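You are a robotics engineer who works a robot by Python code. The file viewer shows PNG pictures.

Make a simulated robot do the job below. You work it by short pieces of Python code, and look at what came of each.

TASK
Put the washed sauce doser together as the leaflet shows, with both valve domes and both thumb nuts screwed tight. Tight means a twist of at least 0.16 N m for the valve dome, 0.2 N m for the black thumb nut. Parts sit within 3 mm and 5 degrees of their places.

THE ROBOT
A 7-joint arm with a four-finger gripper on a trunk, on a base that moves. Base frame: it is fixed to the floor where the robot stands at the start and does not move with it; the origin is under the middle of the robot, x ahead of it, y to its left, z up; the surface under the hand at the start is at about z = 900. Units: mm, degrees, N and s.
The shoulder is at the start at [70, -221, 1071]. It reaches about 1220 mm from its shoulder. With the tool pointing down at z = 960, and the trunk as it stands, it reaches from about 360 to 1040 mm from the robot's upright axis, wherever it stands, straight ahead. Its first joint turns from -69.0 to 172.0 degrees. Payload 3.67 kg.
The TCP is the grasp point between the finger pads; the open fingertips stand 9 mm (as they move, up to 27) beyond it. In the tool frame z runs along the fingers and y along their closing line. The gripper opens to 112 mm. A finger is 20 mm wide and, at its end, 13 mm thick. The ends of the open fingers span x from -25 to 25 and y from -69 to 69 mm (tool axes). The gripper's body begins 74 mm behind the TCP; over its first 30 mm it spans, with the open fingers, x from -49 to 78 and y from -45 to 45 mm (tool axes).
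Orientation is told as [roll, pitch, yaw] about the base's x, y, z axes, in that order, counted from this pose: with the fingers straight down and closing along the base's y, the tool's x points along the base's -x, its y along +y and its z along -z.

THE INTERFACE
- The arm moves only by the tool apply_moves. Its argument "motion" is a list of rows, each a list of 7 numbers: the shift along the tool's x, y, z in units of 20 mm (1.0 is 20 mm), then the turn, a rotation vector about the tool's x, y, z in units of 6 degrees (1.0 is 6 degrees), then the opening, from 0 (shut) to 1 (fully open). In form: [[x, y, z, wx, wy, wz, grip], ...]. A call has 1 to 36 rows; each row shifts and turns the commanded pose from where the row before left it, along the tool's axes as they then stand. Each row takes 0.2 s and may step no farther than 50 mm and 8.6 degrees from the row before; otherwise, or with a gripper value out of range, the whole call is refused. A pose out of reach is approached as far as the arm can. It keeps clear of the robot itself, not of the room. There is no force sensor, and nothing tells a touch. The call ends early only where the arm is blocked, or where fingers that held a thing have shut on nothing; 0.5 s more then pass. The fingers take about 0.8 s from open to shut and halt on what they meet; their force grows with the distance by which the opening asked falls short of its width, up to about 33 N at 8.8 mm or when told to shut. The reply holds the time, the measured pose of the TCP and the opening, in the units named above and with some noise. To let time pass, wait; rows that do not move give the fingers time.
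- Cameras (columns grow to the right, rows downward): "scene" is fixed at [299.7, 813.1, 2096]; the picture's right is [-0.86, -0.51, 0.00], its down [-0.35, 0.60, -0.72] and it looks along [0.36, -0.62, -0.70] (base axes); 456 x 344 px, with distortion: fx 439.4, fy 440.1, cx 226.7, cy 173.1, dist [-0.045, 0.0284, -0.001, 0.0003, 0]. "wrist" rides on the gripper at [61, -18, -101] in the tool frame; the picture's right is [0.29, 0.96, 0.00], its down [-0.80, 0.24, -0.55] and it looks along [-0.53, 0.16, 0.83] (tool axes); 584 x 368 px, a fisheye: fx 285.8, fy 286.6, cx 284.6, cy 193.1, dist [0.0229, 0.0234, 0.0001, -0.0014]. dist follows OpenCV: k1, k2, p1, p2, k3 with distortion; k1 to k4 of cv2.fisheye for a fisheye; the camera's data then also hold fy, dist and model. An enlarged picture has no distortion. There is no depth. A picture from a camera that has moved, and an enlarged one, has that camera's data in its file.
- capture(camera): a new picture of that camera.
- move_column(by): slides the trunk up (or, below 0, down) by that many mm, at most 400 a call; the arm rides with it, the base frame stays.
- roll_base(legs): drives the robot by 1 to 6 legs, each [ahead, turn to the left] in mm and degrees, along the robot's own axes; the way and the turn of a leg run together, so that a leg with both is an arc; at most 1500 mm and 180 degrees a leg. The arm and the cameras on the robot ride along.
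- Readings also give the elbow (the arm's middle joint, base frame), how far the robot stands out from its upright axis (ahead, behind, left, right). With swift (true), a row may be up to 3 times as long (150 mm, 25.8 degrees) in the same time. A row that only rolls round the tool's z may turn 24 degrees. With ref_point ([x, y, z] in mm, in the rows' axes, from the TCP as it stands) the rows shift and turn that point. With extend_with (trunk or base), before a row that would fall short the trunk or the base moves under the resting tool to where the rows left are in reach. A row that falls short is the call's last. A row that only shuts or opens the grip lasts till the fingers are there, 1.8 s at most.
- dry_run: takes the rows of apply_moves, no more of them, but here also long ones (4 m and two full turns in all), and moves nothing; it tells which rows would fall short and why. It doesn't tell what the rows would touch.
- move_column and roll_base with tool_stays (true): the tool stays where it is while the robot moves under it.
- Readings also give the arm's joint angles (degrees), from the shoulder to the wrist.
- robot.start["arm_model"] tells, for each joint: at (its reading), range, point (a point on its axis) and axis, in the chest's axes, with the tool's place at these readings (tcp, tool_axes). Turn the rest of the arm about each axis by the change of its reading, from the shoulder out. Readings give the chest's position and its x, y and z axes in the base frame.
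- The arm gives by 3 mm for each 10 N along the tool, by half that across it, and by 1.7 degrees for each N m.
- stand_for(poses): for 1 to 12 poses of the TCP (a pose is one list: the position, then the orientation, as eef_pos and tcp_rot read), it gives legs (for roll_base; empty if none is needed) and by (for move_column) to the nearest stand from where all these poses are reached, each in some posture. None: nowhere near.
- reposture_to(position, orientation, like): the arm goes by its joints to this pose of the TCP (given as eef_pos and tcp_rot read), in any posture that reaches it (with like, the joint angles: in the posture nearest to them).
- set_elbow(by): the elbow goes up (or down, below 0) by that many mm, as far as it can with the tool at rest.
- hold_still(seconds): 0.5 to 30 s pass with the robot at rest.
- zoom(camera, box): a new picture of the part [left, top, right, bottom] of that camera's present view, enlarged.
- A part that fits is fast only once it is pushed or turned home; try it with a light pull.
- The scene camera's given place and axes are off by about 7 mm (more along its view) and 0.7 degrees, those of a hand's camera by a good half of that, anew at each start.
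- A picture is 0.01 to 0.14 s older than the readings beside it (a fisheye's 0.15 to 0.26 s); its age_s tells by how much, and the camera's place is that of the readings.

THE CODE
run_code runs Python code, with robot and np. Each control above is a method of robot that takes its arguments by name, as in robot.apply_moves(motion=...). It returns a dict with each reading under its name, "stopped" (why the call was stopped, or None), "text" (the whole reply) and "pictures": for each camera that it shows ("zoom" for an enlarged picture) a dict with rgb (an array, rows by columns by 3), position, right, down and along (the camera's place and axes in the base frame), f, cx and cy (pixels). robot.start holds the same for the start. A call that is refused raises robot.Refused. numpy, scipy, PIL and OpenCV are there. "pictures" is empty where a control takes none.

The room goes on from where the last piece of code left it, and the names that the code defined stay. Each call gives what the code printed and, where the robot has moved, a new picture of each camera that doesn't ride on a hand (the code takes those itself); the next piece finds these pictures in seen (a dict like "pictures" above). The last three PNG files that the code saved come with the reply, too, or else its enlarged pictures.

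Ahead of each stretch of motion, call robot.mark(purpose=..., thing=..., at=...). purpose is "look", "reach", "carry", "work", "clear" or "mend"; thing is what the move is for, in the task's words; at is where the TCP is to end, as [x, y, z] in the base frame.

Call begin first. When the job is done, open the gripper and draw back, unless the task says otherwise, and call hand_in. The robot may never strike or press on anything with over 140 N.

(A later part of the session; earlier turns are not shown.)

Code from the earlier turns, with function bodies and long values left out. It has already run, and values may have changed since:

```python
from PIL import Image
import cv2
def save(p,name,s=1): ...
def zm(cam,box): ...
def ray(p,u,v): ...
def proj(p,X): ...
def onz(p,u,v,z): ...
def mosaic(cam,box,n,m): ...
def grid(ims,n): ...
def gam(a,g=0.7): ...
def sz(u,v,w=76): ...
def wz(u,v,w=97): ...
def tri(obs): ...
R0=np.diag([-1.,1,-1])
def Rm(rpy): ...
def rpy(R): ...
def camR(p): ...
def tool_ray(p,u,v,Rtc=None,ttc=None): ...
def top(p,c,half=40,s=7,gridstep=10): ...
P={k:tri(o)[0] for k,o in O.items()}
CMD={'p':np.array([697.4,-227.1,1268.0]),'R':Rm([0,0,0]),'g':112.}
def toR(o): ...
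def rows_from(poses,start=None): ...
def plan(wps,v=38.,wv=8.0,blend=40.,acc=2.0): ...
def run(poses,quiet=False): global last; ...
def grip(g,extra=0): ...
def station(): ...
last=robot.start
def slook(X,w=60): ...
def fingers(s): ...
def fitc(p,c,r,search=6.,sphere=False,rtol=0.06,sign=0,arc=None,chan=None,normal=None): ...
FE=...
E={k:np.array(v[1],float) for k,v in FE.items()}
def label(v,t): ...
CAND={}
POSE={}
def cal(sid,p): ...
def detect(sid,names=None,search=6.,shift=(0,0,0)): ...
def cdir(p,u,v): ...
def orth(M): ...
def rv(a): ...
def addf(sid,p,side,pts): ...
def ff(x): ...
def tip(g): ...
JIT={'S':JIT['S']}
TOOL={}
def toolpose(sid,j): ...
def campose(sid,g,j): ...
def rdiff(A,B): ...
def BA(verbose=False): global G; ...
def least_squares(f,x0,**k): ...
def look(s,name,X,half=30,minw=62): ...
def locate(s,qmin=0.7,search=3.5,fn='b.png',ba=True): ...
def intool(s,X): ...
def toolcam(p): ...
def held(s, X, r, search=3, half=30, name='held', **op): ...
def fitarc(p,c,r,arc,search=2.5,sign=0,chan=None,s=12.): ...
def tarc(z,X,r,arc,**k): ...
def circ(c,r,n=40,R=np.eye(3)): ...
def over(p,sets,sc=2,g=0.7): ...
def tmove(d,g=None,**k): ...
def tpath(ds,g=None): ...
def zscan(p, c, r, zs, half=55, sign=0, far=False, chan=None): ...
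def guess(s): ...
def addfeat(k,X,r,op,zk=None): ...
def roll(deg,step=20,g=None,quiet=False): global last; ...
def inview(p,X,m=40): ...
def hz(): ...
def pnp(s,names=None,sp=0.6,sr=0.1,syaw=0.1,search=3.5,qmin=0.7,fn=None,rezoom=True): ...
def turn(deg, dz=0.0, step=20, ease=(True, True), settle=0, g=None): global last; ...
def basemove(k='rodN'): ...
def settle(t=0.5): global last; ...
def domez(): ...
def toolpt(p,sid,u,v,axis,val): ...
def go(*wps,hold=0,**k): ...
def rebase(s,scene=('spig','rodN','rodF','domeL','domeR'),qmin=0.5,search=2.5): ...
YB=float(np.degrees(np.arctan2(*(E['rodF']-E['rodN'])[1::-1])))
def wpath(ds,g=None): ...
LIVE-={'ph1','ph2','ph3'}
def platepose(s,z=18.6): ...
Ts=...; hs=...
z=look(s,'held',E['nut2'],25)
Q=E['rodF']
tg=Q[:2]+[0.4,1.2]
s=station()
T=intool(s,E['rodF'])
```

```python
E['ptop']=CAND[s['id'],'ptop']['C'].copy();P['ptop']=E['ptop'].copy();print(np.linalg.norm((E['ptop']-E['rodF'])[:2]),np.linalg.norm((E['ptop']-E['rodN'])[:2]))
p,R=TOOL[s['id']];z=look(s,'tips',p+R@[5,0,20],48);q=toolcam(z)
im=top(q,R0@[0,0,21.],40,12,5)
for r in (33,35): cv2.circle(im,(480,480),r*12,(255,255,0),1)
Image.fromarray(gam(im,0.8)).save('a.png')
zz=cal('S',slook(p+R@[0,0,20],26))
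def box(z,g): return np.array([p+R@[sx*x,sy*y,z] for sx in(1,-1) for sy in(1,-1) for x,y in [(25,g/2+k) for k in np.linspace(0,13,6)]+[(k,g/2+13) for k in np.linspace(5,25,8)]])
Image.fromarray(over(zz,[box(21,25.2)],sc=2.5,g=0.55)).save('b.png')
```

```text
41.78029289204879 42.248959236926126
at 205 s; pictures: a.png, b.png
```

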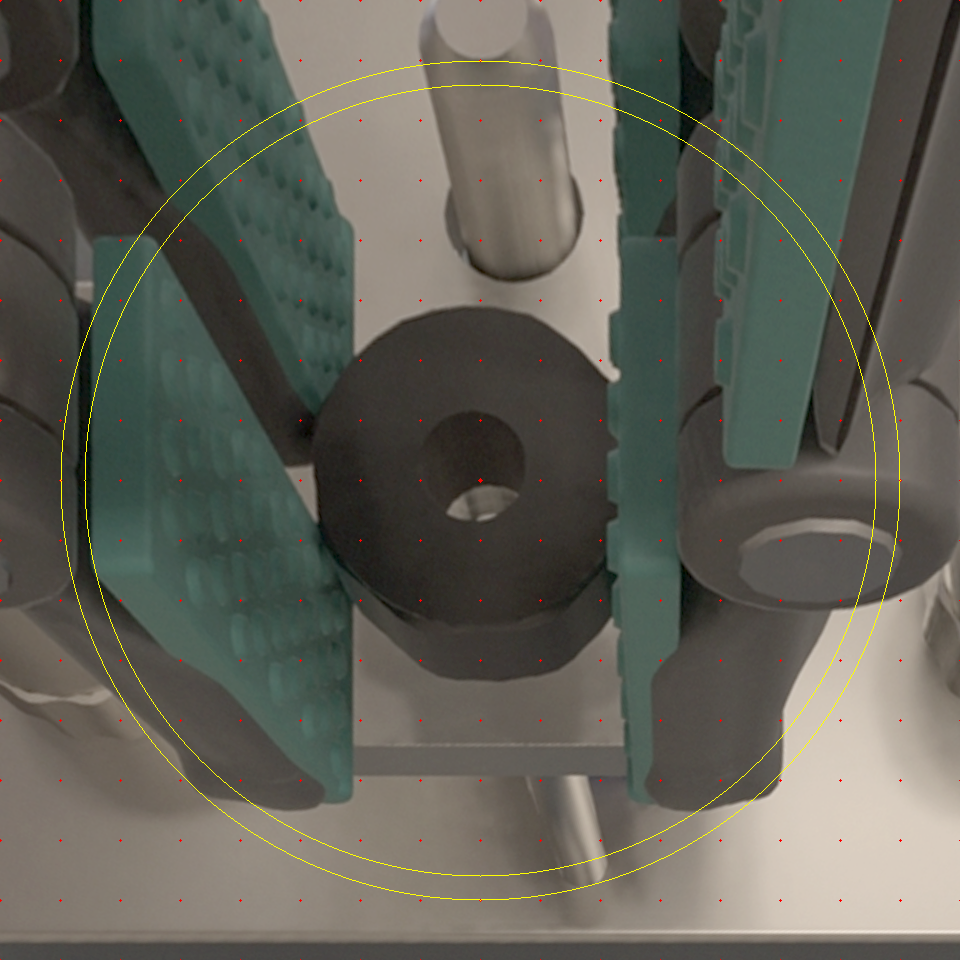

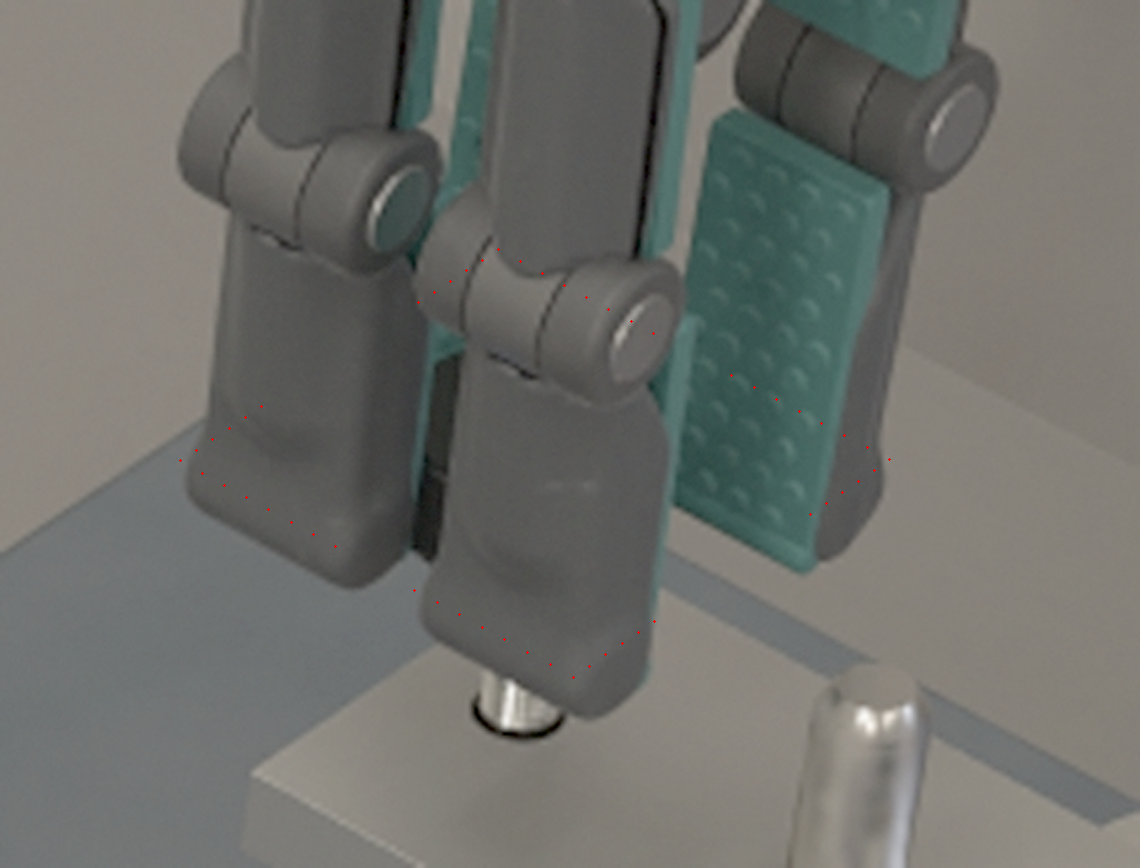

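```python
LIVE.add('ptop')
NB=np.array([1.25,-0.07,33.2])
wpath([[-1.3,-0.3,-1.5],[-2.3,-0.5,-3],[-2.3,-0.5,-3],[-2.3,-0.5,-3]])
s=station();pnp(s,qmin=0.6);p,R=TOOL[s['id']];d=p+R@NB-E['rodF'];print('nut - rod',d)
C,C2,f=held(s,[0,0,16],4.29,sign=-1);z=s['z']['held'];fb=tarc(z,[1.25,0,33.2],4.29,(240,320),search=1.5)
Image.fromarray(grid([gam(z['rgb'],.55),fb['big']],2)).save('a.png')
```

```text
t 205.9 cmd [ 751.5 -535.  1082. ] [  0.    0.  165.2] | err [ 1.8  1.1 -0.8] [ 0.   0.1 -0. ] grip 25.2
station 67 cam in read tool [  62.3  -16.5 -102.4] in cmd tool [  63.6  -18.  -101.7] rot diff read [-0.06, 0.04, -0.1] cmd [-0.06, 0.14, -0.09]
pnp ['domeL', 'ptop', 'rodN', 'stand'] true-cmd [1.99, 0.08, -0.98, 0.06, 0.0, 0.03] cost 1.7 tcp [753.46, -534.9, 1081.02]
nut - rod [1.3 0.6 1.4]
held [1.32, -0.06, 16.0] r 4.33 q 0.8 by size [1.91, -0.24, 14.86]
arc r 4.29 [1.06, 0.44, 33.2] q 0.35
at 206 s; pictures: scene, a.png
```

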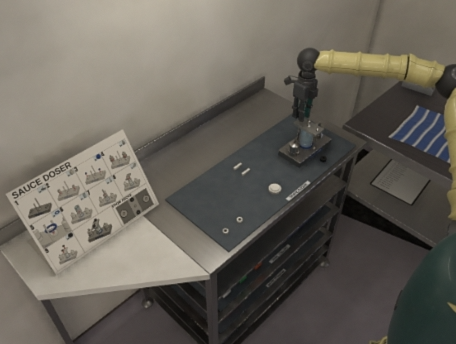

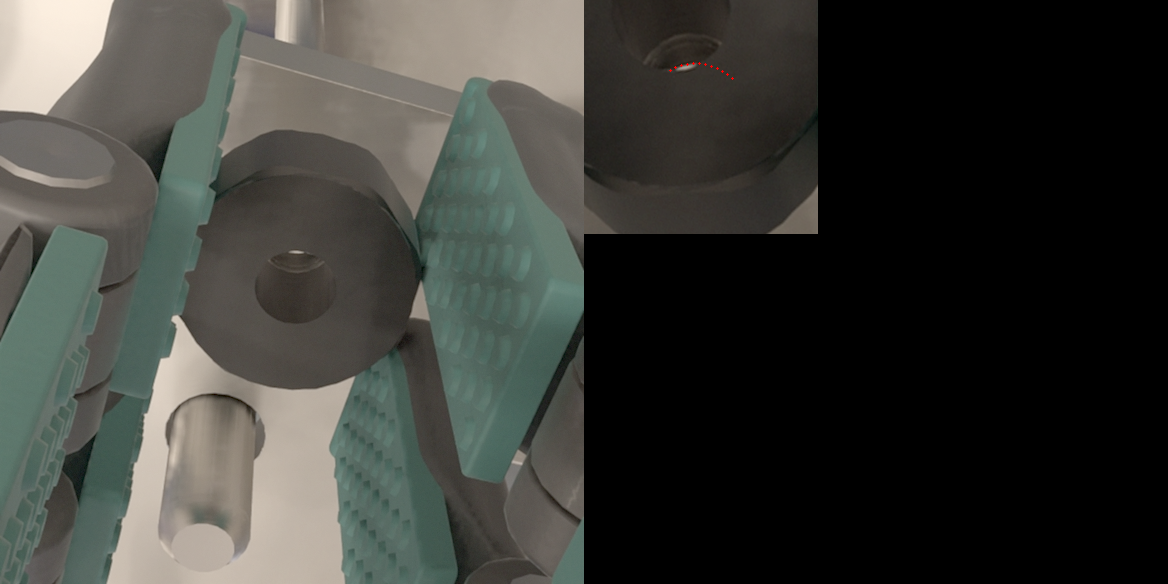

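```python
def nutpose(x0=1.25,z0=16.,syaw=0.1):
    global s,p,R
    s=station();pnp(s,qmin=0.6,syaw=syaw);p,R=TOOL[s['id']]
    C,C2,f=held(s,[x0,0,z0],4.29,sign=-1,rtol=0.04);return C
c=[-1.2,-0.55]
wpath([[*c,-0.7],[*c,-2.5],[*c,-4.5],[*c,-6.5],[*c,-6.5],[*c,-6.5]])
C=nutpose();print('nut - rod',p+R@NB-E['rodF'])
if JIT[s['id']][2]<1.2:
    c=-(p+R@NB-E['rodF'])[:2]*0.5
    wpath([[*c,-2],[*c,-4],[*c,-4],[*c,-4]])
    C=nutpose();print('nut - rod',p+R@NB-E['rodF'])
Image.fromarray(gam(s['z']['held']['rgb'],.55)).save('a.png')
```

```text
t 207.4 cmd [ 750.3 -535.5 1075.5] [  0.    0.  165.2] | err [ 1.3  1.2 -0.5] [ 0.   0.1 -0. ] grip 25.2
station 68 cam in read tool [  60.3  -16.6 -100.6] in cmd tool [  61.1  -18.1 -100.2] rot diff read [-0.11, 0.12, -0.18] cmd [-0.11, 0.22, -0.17]
pnp ['domeL', 'ptop', 'rodN', 'stand'] true-cmd [1.48, -0.13, -1.2, 0.07, -0.02, 0.06] cost 3.8 tcp [751.75, -535.67, 1074.3]
held [1.32, -0.07, 16.0] r 4.34 q 0.72 by size [2.11, -0.3, 14.47]
nut - rod [-0.4 -0.2 -5.3]
t 208.2 cmd [ 750.5 -535.4 1071.5] [  0.    0.  165.2] | err [0.4 0.8 1.2] [-0.1  0.2 -0. ] grip 25.2
station 69 cam in read tool [  62.1  -17.1 -100.4] in cmd tool [  61.9  -17.9 -101.8] rot diff read [-0.15, 0.06, -0.11] cmd [-0.05, 0.26, -0.11]
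pnp ['domeL', 'ptop', 'rodN', 'stand'] true-cmd [1.32, -0.03, 0.23, 0.07, -0.12, 0.01] cost 2.2 tcp [751.79, -535.47, 1071.73]
held [1.28, -0.07, 16.0] r 4.34 q 0.76 by size [1.99, -0.28, 14.64]
nut - rod [-0.3  0.  -7.9]
at 208 s; pictures: scene, a.png
```

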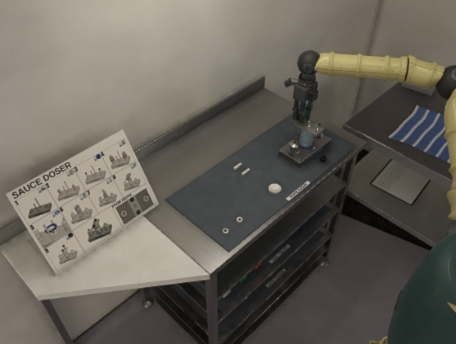

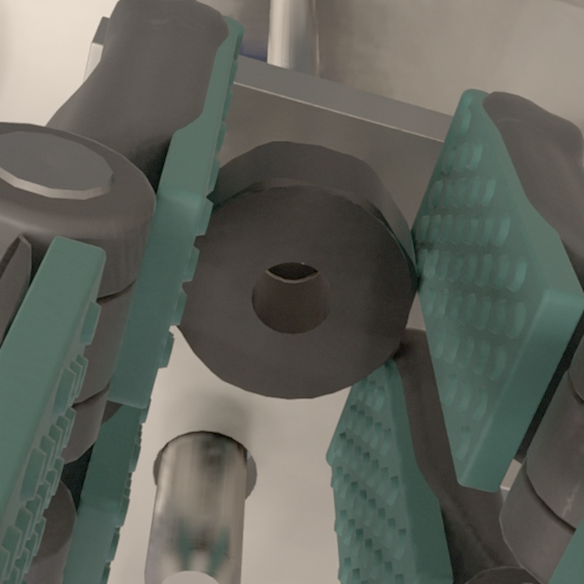

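```python
def orbit(deg,X,dz=0.,step=7.6,hold=2):
    n=int(np.ceil(abs(deg)/step));p0,Q=CMD['p'].copy(),CMD['R'];c=p0+Q@X;ps=[]
    for i in range(1,n+1):
        Rn=Q@rv([0,0,deg*i/n]);ps.append((c-Rn@X-[0,0,dz*i/n],Rn,CMD['g']))
    return run(ps+[ps[-1]]*hold)
robot.mark(purpose='work',thing='first black thumb nut',at=[753.4,-535.6,1066])
wpath([[0.2,0,-2.2]])
orbit(22.5,np.array([1.25,0,0]))
C=nutpose(syaw=0.5);print('nut - rod',p+R@NB-E['rodF'])
Image.fromarray(gam(s['z']['held']['rgb'],.55)).save('a.png')
```

```text
t 208.7 cmd [ 750.7 -535.4 1069.3] [  0.    0.  165.2] | err [1.5 0.7 0.7] [-0.1  0.3 -0.1] grip 24.7
t 209.8 cmd [ 750.9 -535.  1069.3] [  0.    0.  142.7] | err [1.6 0.8 0.6] [-0.3  0.   0.2] grip 24.7
station 70 cam in read tool [  61.3  -18.2 -101.2] in cmd tool [  62.1  -19.5 -101.9] rot diff read [-0.19, 0.2, -0.16] cmd [0.11, 0.2, -0.35]
pnp ['domeR', 'ptop', 'rodN', 'sr1', 'stand'] true-cmd [1.45, 0.02, 0.88, 0.1, -0.21, 0.36] cost 2.3 tcp [752.33, -534.99, 1070.18]
held [1.06, -0.04, 16.0] r 4.18 q 0.57 by size [-0.67, 0.47, 19.31]
nut - rod [ 0.1  0.1 -9.5]
at 210 s; pictures: scene, a.png
```

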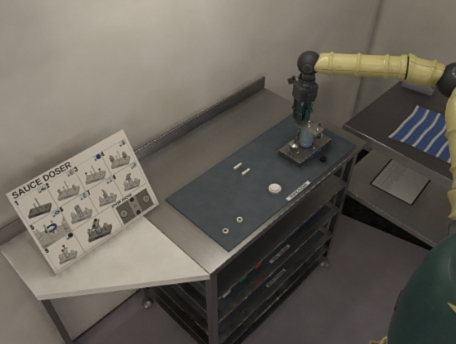

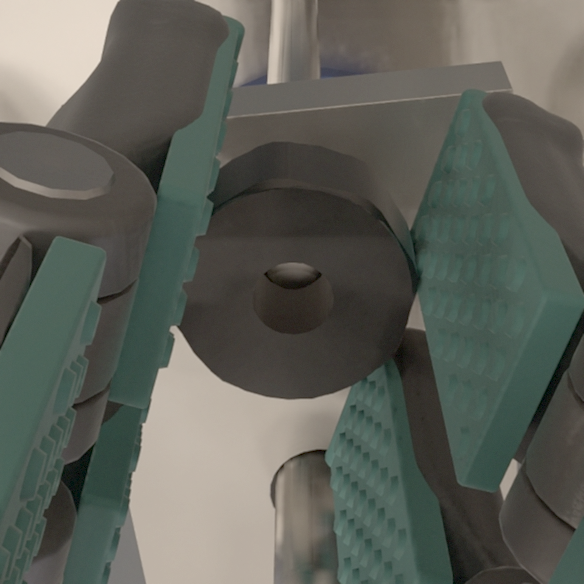

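```python
grip(32)
Q=E['rodF']
go(([Q[0]-0.9,Q[1]+0.1,1070.0],YB+180),hold=2)
s=station();pnp(s,qmin=0.6);p,R=TOOL[s['id']]
def nutz(Q,guessz):
    # height of the nut's top from its hole, given that it is coaxial with the rod
    T=intool(s,[Q[0],Q[1],guessz]);z=look(s,'held',[Q[0],Q[1],guessz],25);f=tarc(z,T,4.3,(0,360),search=2)
    X=p+R@f['T'];o=POSE[s['id']][0];d=X-o;t=((Q[:2]-o[:2])@d[:2])/(d[:2]@d[:2]);Y=o+t*d;print('nut top',Y,'in tool',R.T@(Y-p));return Y
Y=nutz(Q,1054)
grip(0)
C=nutpose(0.)
Image.fromarray(gam(s['z']['held']['rgb'],.55)).save('a.png')
```

```text
t 210.6 cmd [ 750.9 -535.  1069.3] [  0.    0.  142.7] | err [ 1.1  1.3 -0.6] [-0.3  0.   0.2] grip 31.8
t 212.2 cmd [ 752.5 -535.6 1070. ] [  0.    0.  165.2] | err [ 0.7  0.2 -0.7] [-0.1  0.1  0.2] grip 31.8
station 71 cam in read tool [  60.7  -17.3 -102.6] in cmd tool [  61.1  -17.7 -102. ] rot diff read [-0.01, 0.18, -0.05] cmd [0.09, 0.28, -0.25]
pnp ['domeL', 'ptop', 'rodN', 'stand'] true-cmd [1.11, -0.11, -1.05, 0.14, -0.11, 0.23] cost 3.2 tcp [753.59, -535.7, 1068.95]
arc r 4.3 [-0.27, 0.14, 14.95] q 0.83
nut top [ 753.4 -535.7 1054.1] in tool [-0.2  0.1 14.9]
t 212.7 cmd [ 752.5 -535.6 1070. ] [  0.    0.  165.2] | err [ 0.6 -0.  -0.5] [-0.1  0.1  0.2] grip 24.4
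station 72 cam in read tool [  60.7  -17.3 -102.6] in cmd tool [  61.1  -17.5 -102.2] rot diff read [0.0, 0.16, -0.08] cmd [0.1, 0.26, -0.27]
pnp ['domeL', 'ptop', 'rodN', 'stand'] true-cmd [0.91, -0.18, -0.4, 0.15, -0.12, 0.2] cost 1.6 tcp [753.38, -535.76, 1069.6]
held [-0.31, 0.1, 16.0] r 4.32 q 0.62 by size [0.21, -0.05, 15.02]
at 213 s; pictures: scene, a.png
```

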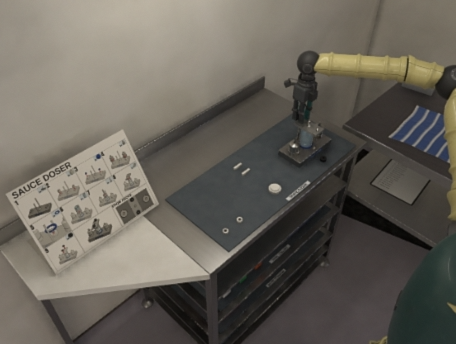

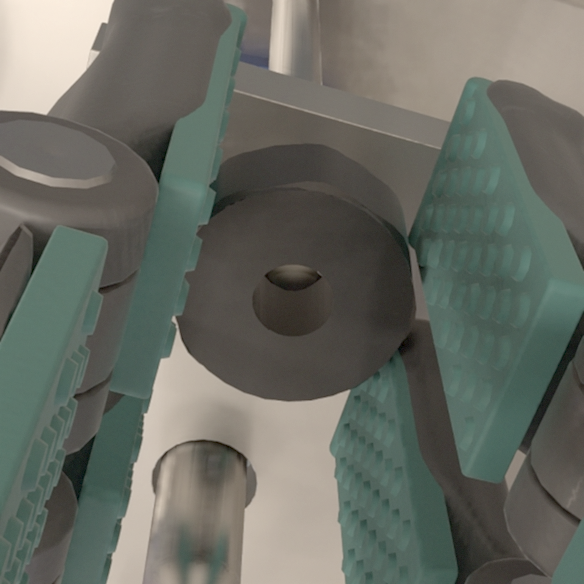

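```python
LIVE.discard('ptop')
def pist():
    look(s,'ptop',E['ptop']);detect(s['id'],['ptop'],2.5);c=CAND[s['id'],'ptop'];print('piston rod moved',(c['C']-E['ptop']).round(2).tolist(),c['q'].round(2))
def nz(): return gam(zm('wrist',[248,125,322,199])['rgb'],.55)
ims=[nz()]
lag=turn(360,dz=3.0,step=22,settle=3);ims.append(nz())
C=nutpose(0.,syaw=1);Y=nutz(Q,1053);pist()
Image.fromarray(grid(ims,2)).save('a.png')
```

```text
t 217.0 yaw 165.2 pos [ 752.9 -535.6 1068.1] err [ 0.5 -0.   1.1] lag -0.11 grip 24.4 q7 157.7
station 73 cam in read tool [  60.3  -16.5 -102.4] in cmd tool [  61.   -17.4 -103.1] rot diff read [-0.19, 0.13, -0.12] cmd [-0.19, 0.43, -0.02]
pnp ['domeL', 'rodN', 'stand'] true-cmd [1.02, -0.09, 1.31, -0.11, -0.24, -0.07] cost 1.0 tcp [753.49, -535.68, 1068.31]
held [-0.55, 0.09, 16.0] r 4.23 q 0.72 by size [-1.49, 0.36, 17.76]
arc r 4.3 [-0.03, 0.05, 15.31] q 0.85
nut top [ 753.4 -535.8 1052.7] in tool [-0.2  0.1 15.6]
piston rod moved [0.06, -0.01, 0.0] 0.89
at 217 s; pictures: scene, a.png
```

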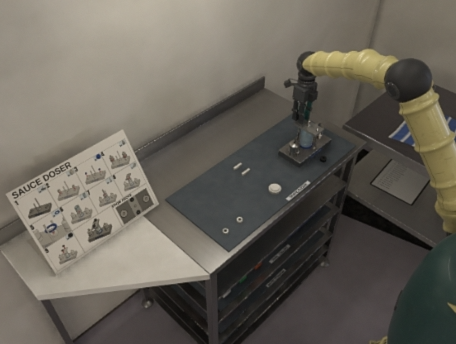

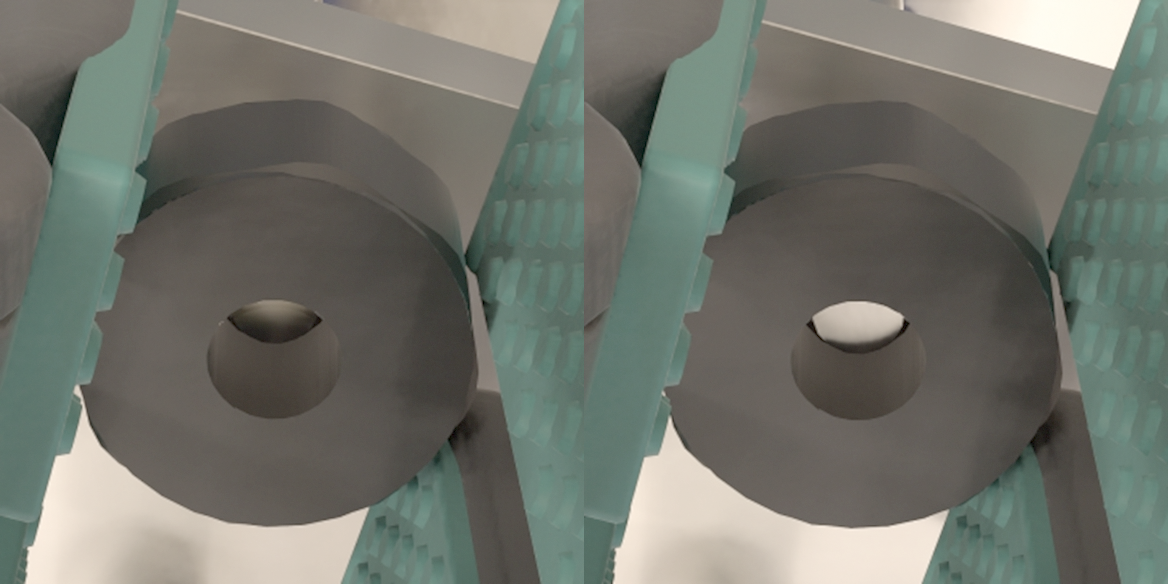

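```python
def rewind(deg,dz=0.,up=25.,g=33.,dxy=(0,0)):
    # open, rise over the piston rod, roll back by deg, come down again (dz higher than before)
    global last
    o=g/112;mid=deg-16;n=int(np.ceil(mid/23));Rn=CMD['R']@rv([0,0,-deg]);d=Rn.T@np.array([*dxy,0])/20
    rows=[[0,0,0,0,0,0,o],[0,0,-up/40,0,0,0,o],[0,0,-up/40,0,0,-8/6,o]]+[[0,0,0,0,0,-mid/n/6,o]]*n+[[0,0,(up-dz)*0.4/20,0,0,-8/6,o],[float(d[0]),float(d[1]),(up-dz)*0.42/20,0,0,0,o],[0,0,(up-dz)*0.18/20,0,0,0,o]]
    last=robot.apply_moves(motion=rows);CMD.update(R=Rn,g=g,p=CMD['p']+[*dxy,dz])
    if last['stopped']: print(last['text']);raise RuntimeError('stopped')
    e=np.array(last['eef_pos'])-CMD['p'];print('rewound t',last['time'],'yaw',rpy(Rn)[2].round(1),'pos',last['eef_pos'],'q7',last['joint angles'][6]);assert np.abs(e).max()<3.8
rewind(360,dz=1.8);grip(0);ims=[nz()]
lag=turn(360,dz=1.6,step=22);ims.append(nz())
assert lag<0.35
rewind(360,dz=0.2);grip(0);ims.append(nz())
lag=turn(360,dz=1.6,step=22,settle=3);ims.append(nz())
C=nutpose(0.,syaw=1);Y=nutz(Q,1050);pist()
Image.fromarray(grid(ims,2)).save('a.png')
```

```text
rewound t 221.8 yaw 165.2 pos [753.6, -533.6, 1067.5] q7 -149.5
t 222.4 cmd [ 752.5 -535.6 1068.8] [  0.    0.  165.2] | err [ 0.   0.6 -0.5] [ 0.1 -0.3 -0. ] grip 24.9
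t 226.4 yaw 165.2 pos [ 753.1 -535.6 1068. ] err [ 0.6 -0.   0.8] lag 0.08 grip 24.5 q7 157.4
rewound t 231.2 yaw 165.2 pos [753.1, -535.8, 1067.3] q7 -149.8
t 231.8 cmd [ 752.5 -535.6 1067.4] [  0.    0.  165.2] | err [ 0.2 -0.2  0.2] [ 0.   0.1 -0. ] grip 24.5
t 236.1 yaw 165.2 pos [ 753.5 -536.  1065.9] err [ 1.  -0.4  0.1] lag -0.59 grip 24.5 q7 158.1
station 74 cam in read tool [  60.6  -18.  -104.1] in cmd tool [  61.8  -17.8 -103. ] rot diff read [0.05, 0.29, -0.16] cmd [-0.05, 0.59, 0.44]
pnp ['domeL', 'rodF', 'rodN', 'stand'] true-cmd [0.99, -0.13, -0.5, -0.07, -0.34, -0.51] cost 1.3 tcp [753.47, -535.72, 1065.3]
held [-0.91, 0.18, 16.0] r 4.22 q 0.66 by size [-2.07, 0.5, 18.14]
arc r 4.3 [-0.37, 0.16, 15.3] q 0.78
nut top [ 753.4 -535.8 1050.4] in tool [-0.2  0.1 14.9]
piston rod moved [-0.02, 0.01, 0.0] 0.93
at 236 s; pictures: scene, a.png
```

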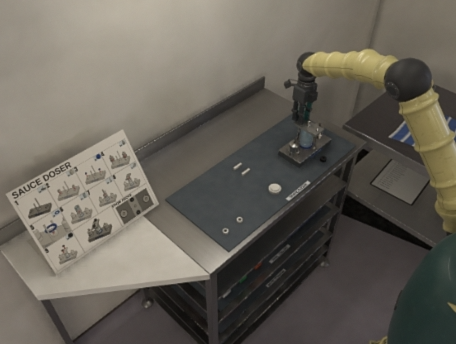

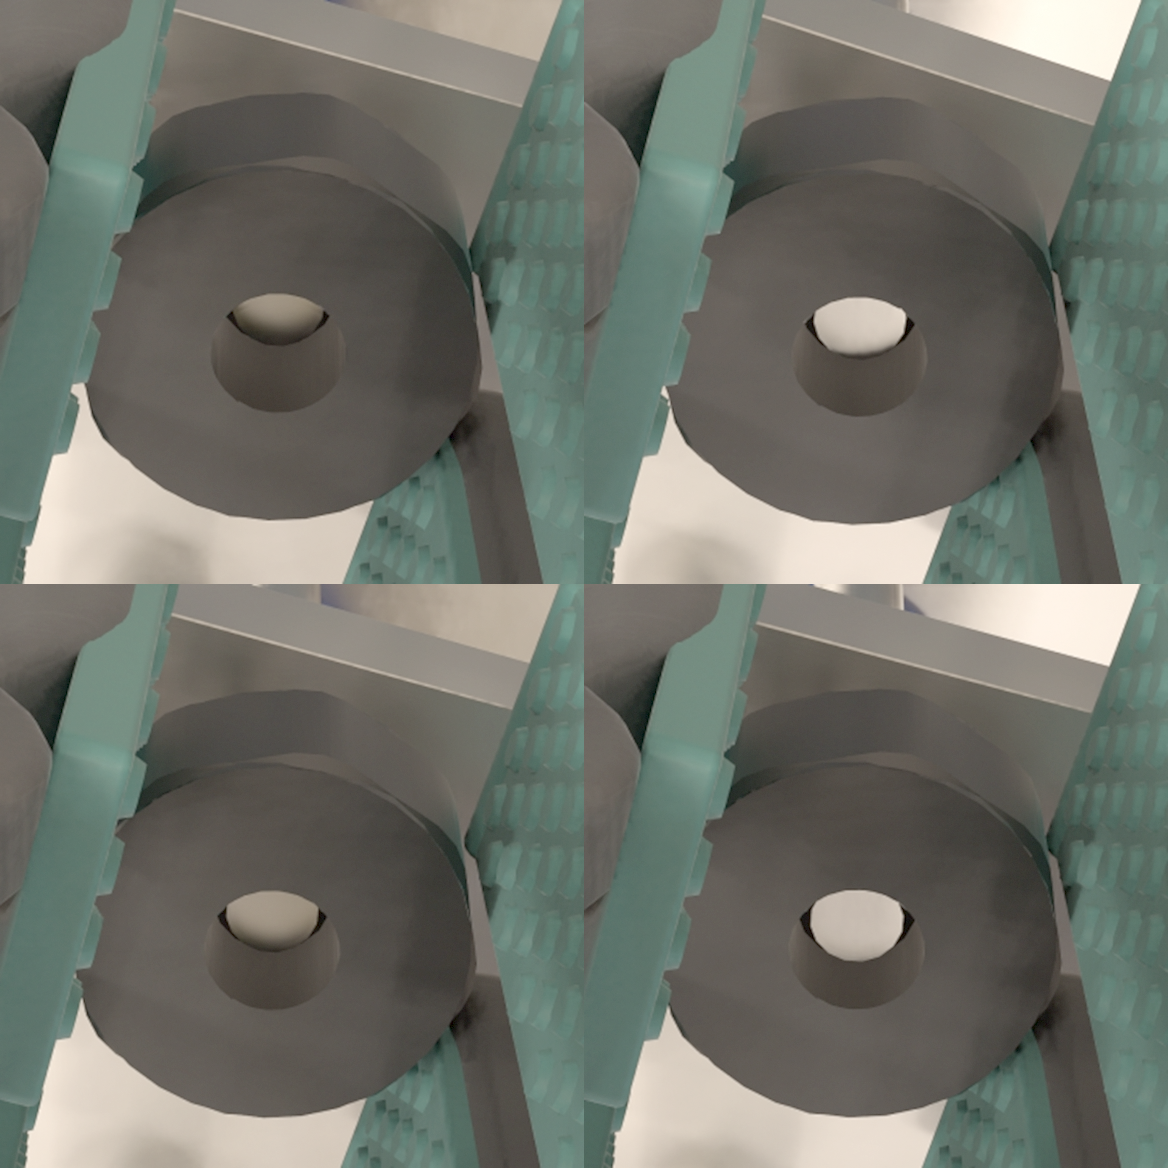

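```python
def platepic(): return gam(slook(E['rodN']-[0,0,14],22)['rgb'])
rewind(360,dz=0.2);grip(0);ims=[nz()];pp=[platepic()]
for d in (135,45,45):
    lag=turn(d,dz=d/360*1.25,step=22,settle=3);ims.append(nz());pp.append(platepic())
    if lag>0.3: break
C=nutpose(0.,syaw=1);Y=nutz(Q,1050)
Image.fromarray(grid(ims,2)).save('a.png');Image.fromarray(grid(pp,2)).save('b.png')
```

```text
rewound t 240.9 yaw 165.2 pos [752.9, -533.0, 1065.6] q7 -149.3
t 241.5 cmd [ 752.5 -535.6 1066. ] [  0.    0.  165.2] | err [ 0.3  0.5 -0.6] [ 0.1  0.1 -0.1] grip 24.4
t 243.8 yaw 30.2 pos [ 752.9 -535.6 1065.2] err [ 0.5 -0.  -0.4] lag -0.09 grip 24.4 q7 -22.7
t 245.3 yaw -14.8 pos [ 752.6 -536.2 1066.5] err [ 0.1 -0.6  1.1] lag 0.11 grip 24.4 q7 16.5
t 246.8 yaw -59.8 pos [ 751.9 -535.9 1064.9] err [-0.5 -0.3 -0.3] lag -0.03 grip 24.4 q7 54.0
station 75 cam in read tool [  61.1  -19.1 -100.6] in cmd tool [  61.4  -19.5 -100.5] rot diff read [-0.14, 0.35, -0.09] cmd [-0.34, 0.05, -0.09]
pnp ['domeL', 'domeR', 'rodF', 'rodN'] true-cmd [0.71, -0.2, -0.27, 0.03, -0.33, -0.04] cost 2.5 tcp [753.18, -535.79, 1064.95]
held [-0.52, 0.21, 16.0] r 4.18 q 0.57 by size [-2.21, 0.69, 19.14]
arc r 4.3 [0.2, 0.13, 14.95] q 0.65
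nut top [ 753.4 -535.7 1049.7] in tool [ 0.   0.2 15.2]
at 247 s; pictures: scene, a.png, b.png
```

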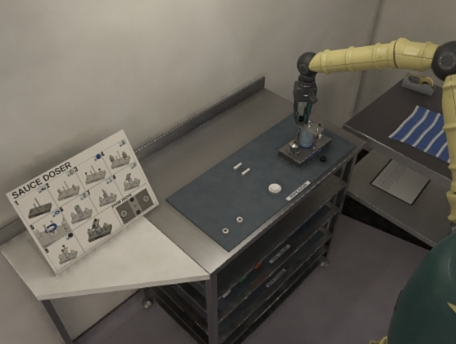

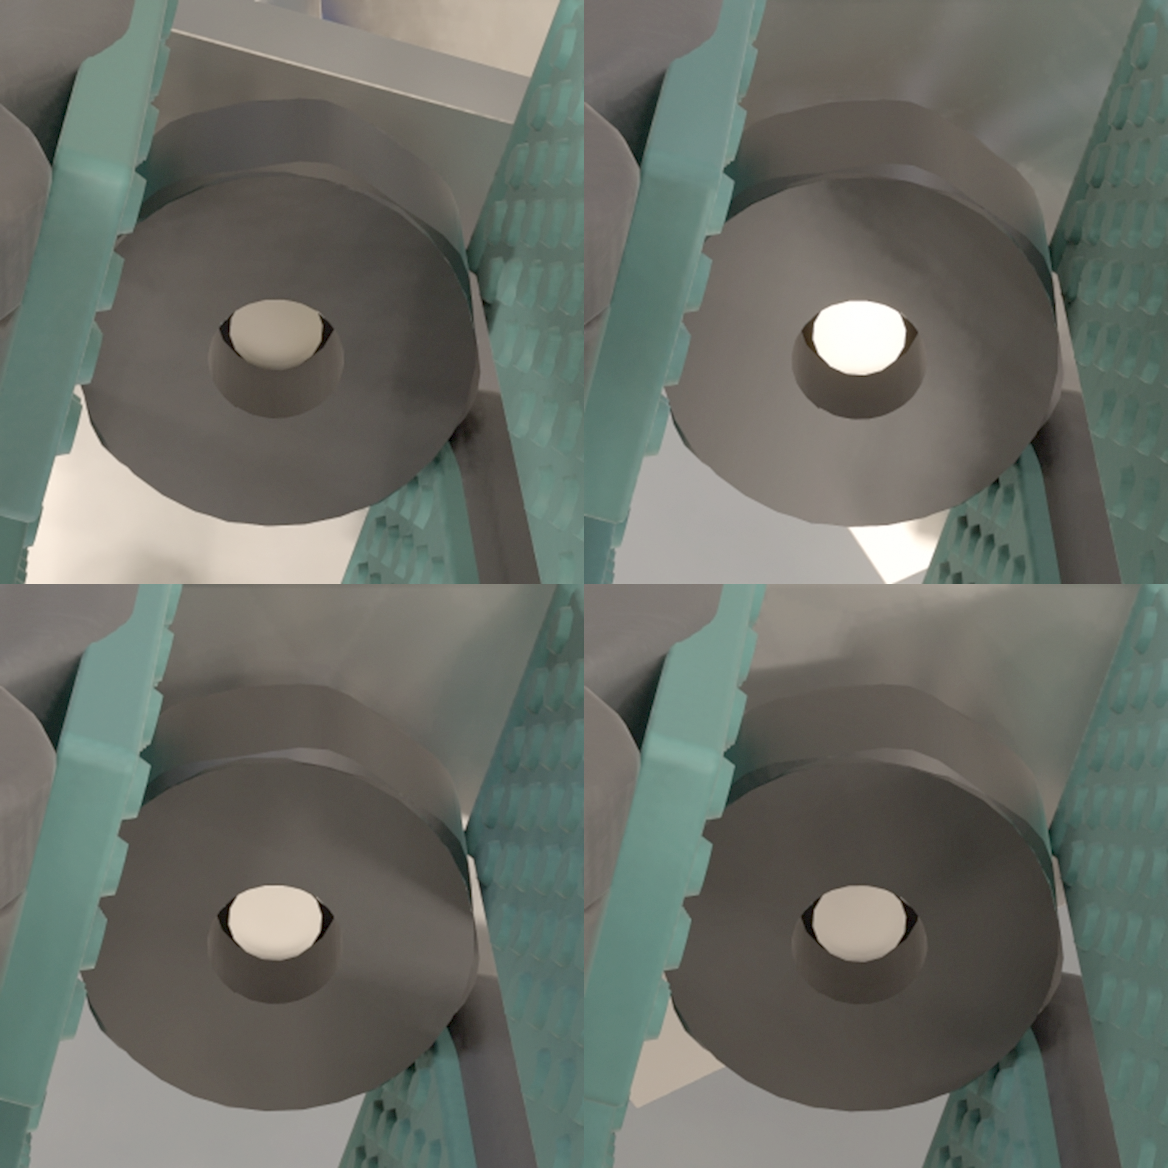

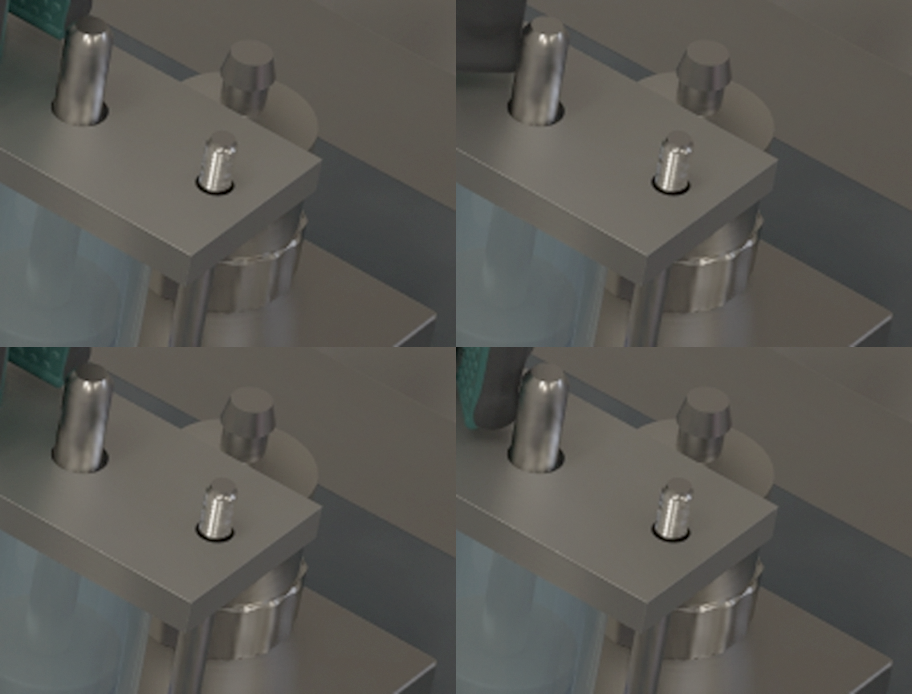

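```python
def shift(a,b,box=(160,225,290,300)):
    x0,y0,x1,y1=box;A=cv2.cvtColor(a,cv2.COLOR_RGB2GRAY).astype(np.float32);B=cv2.cvtColor(b,cv2.COLOR_RGB2GRAY).astype(np.float32)
    A=cv2.resize(A,None,fx=4,fy=4,interpolation=cv2.INTER_CUBIC);B=cv2.resize(B,None,fx=4,fy=4,interpolation=cv2.INTER_CUBIC)
    m=cv2.matchTemplate(B[(y0-12)*4:(y1+12)*4,(x0-12)*4:(x1+12)*4],A[y0*4:y1*4,x0*4:x1*4],cv2.TM_CCOEFF_NORMED);return (np.array(cv2.minMaxLoc(m)[3])-48)/4
ims=[nz()];ref=pp[0];pp=[]
for d in (22.5,22.5,22.5,22.5,22.5,22.5):
    lag=turn(d,dz=0.08,settle=3);ims.append(nz());pp.append(platepic());sh=shift(ref,pp[-1],(150,225,235,275));print('   plate shift px',sh)
    if lag>0.35 or sh[1]<-1.5: break
C=nutpose(0.,syaw=1);Y=nutz(Q,1050)
Image.fromarray(cv2.resize(grid(ims,3),None,fx=.8,fy=.8)).save('a.png');Image.fromarray(grid([ref]+pp,3)).save('b.png')
```

```text
t 248.1 yaw -82.3 pos [ 752.5 -535.7 1065.3] err [ 0.1 -0.1  0.2] lag -0.08 grip 24.4 q7 72.1
   plate shift px [0. 0.]
t 249.4 yaw -104.8 pos [ 752.2 -535.6 1065.1] err [-0.2 -0.  -0. ] lag 0.23 grip 24.4 q7 88.9
   plate shift px [0. 0.]
t 250.7 yaw -127.3 pos [ 752.9 -535.6 1065.3] err [ 0.4 -0.   0.3] lag -0.05 grip 24.4 q7 106.6
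   plate shift px [0. 0.]
t 252.0 yaw -149.8 pos [ 752.9 -535.9 1064.7] err [ 0.4 -0.3 -0.2] lag -0.14 grip 24.4 q7 124.1
   plate shift px [0. 0.]
t 253.3 yaw -172.3 pos [ 752.3 -535.5 1064.8] err [-0.2  0.1 -0. ] lag 0.02 grip 24.4 q7 141.4
   plate shift px [-0.2 -1. ]
t 254.6 yaw 165.2 pos [ 752.7 -534.9 1065. ] err [0.2 0.7 0.2] lag -0.17 grip 24.4 q7 157.9
   plate shift px [ 0.2 -2.5]
station 76 cam in read tool [  61.   -19.3 -102.9] in cmd tool [  61.2  -19.4 -102.4] rot diff read [-0.38, 0.18, -0.2] cmd [-0.28, 0.18, 0.0]
pnp ['domeL', 'rodF', 'rodN', 'stand'] true-cmd [0.96, -0.01, -0.23, -0.1, -0.03, -0.17] cost 2.6 tcp [753.43, -535.6, 1064.51]
held [-0.42, 0.16, 16.0] r 4.32 q 0.58 by size [0.09, 0.01, 15.06]
arc r 4.3 [0.42, -0.05, 14.51] q 0.67
nut top [ 753.4 -535.7 1049.1] in tool [-0.   0.1 15.4]
at 255 s; pictures: scene, a.png, b.png
```

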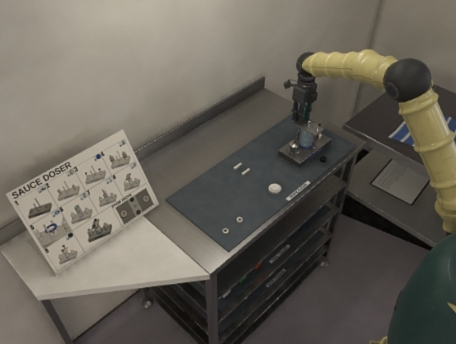

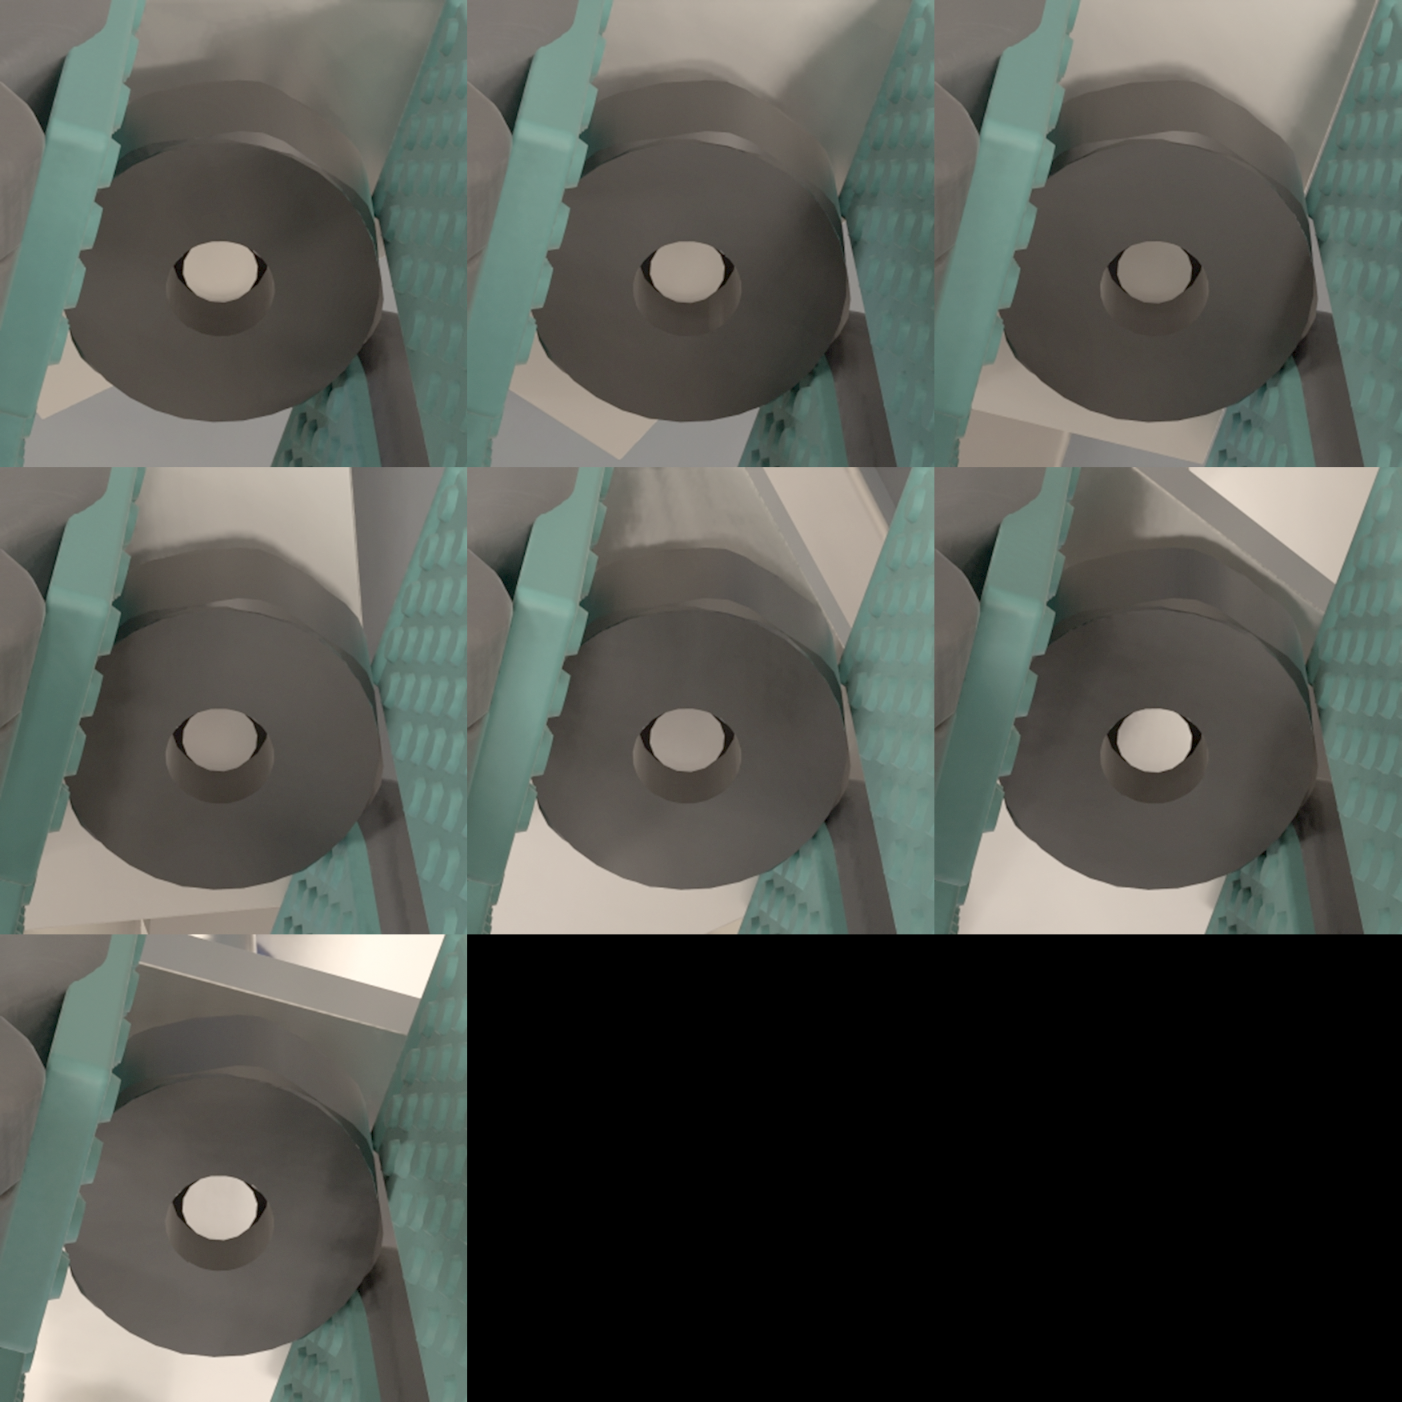

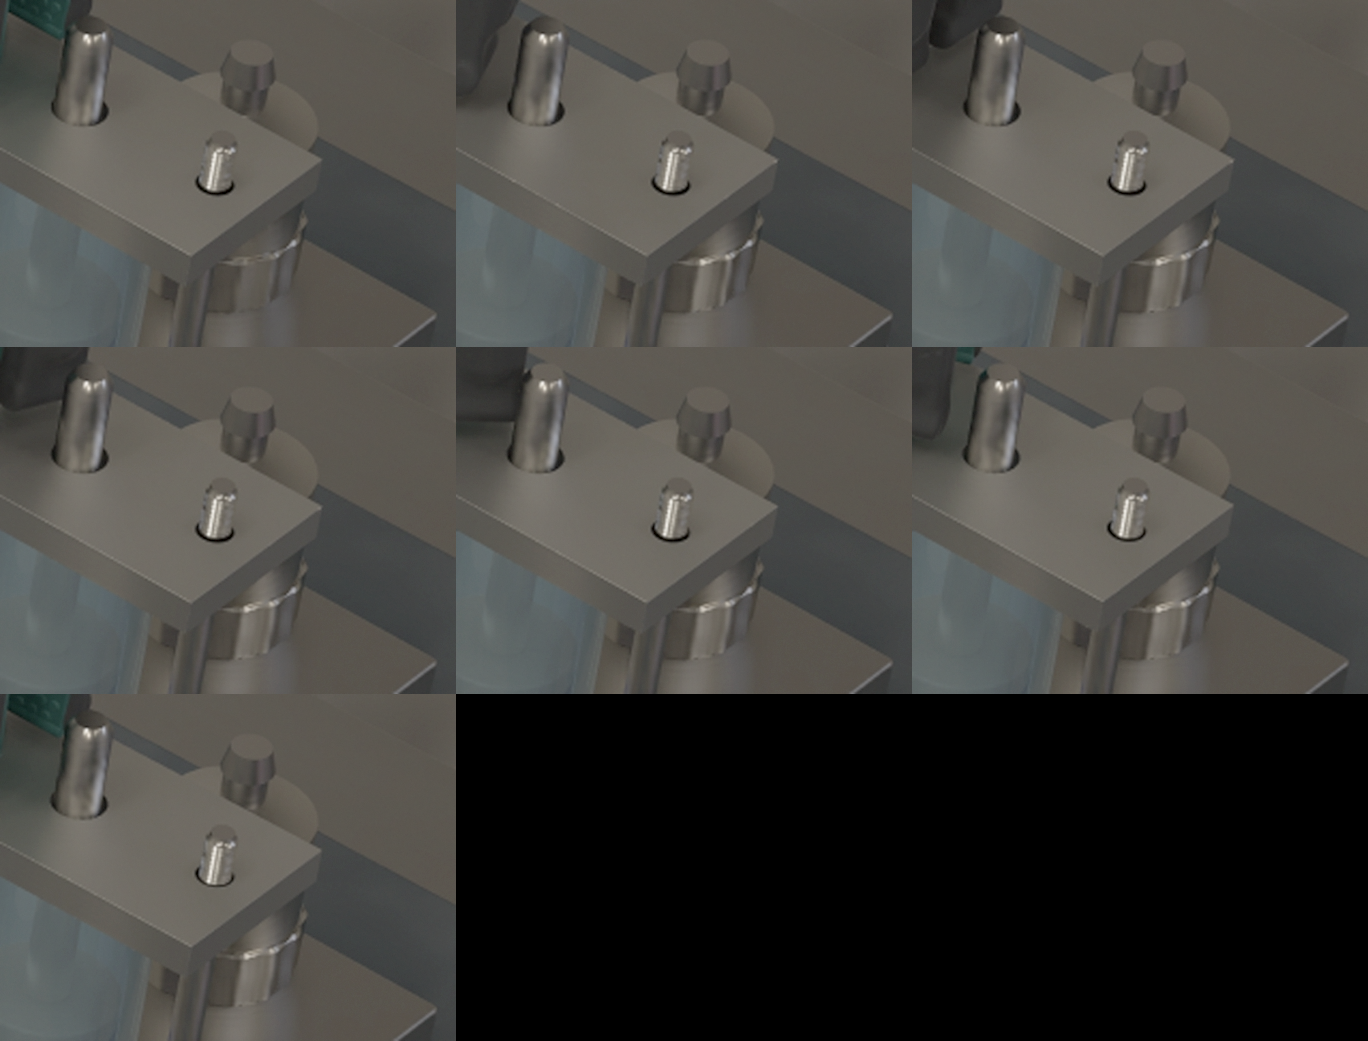

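```python
robot.mark(purpose='clear',thing='first black thumb nut',at=[752.5,-535.6,1110])
grip(33)
N=E['nut1'];Rn=Rm([0,0,YB]);tg=N[:2]+(Rn@[17,0,0])[:2];tg2=N[:2]+(Rn@[24,0,0])[:2]
robot.mark(purpose='reach',thing='second black thumb nut',at=[*tg,940])
go(([*CMD['p'][:2],1120],YB+180,33),([*tg2,1110],YB-65,42),([*tg2,1005],YB,42),([*tg,940],YB,42),v=22,blend=26,hold=2)
addfeat('nutF',[*E['rodF'][:2],1049.2],4.3,{'sign':-1,'rtol':0.03});LIVE.discard('nutF')
s=station();pnp(s,qmin=0.6);T=intool(s,E['nut1']);print(T)
z=look(s,'held',E['nut1'],25);Image.fromarray(grid([gam(z['rgb'],0.5),top(cal(s['id'],z),E['nut1'],20,14,5)],2)).save('a.png')
save(slook(E['nut1']+[30,0,70],60),'c.png',2)
```

```text
t 255.4 cmd [ 752.5 -535.6 1064.7] [  0.    0.  165.2] | err [2.1 1.2 0.9] [-0.1  0.  -0.1] grip 33.0
t 261.6 cmd [ 606.7 -495.6  940. ] [  0.    0.  -14.8] | err [-0.8  1.4  0.7] [ 0.   0.  -0.1] grip 42.4
station 77 cam in read tool [  61.2  -18.7 -101.5] in cmd tool [  62.3  -17.4 -102.2] rot diff read [-0.21, 0.23, -0.11] cmd [-0.21, 0.23, -0.01]
pnp ['nut1', 'stand'] true-cmd [-0.5, 0.5, 0.14, -0.03, 0.05, -0.04] cost 2.7 tcp [606.17, -495.11, 940.14]
[-17.6  -0.3  16.7]
at 262 s; pictures: scene, a.png, c.png
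```

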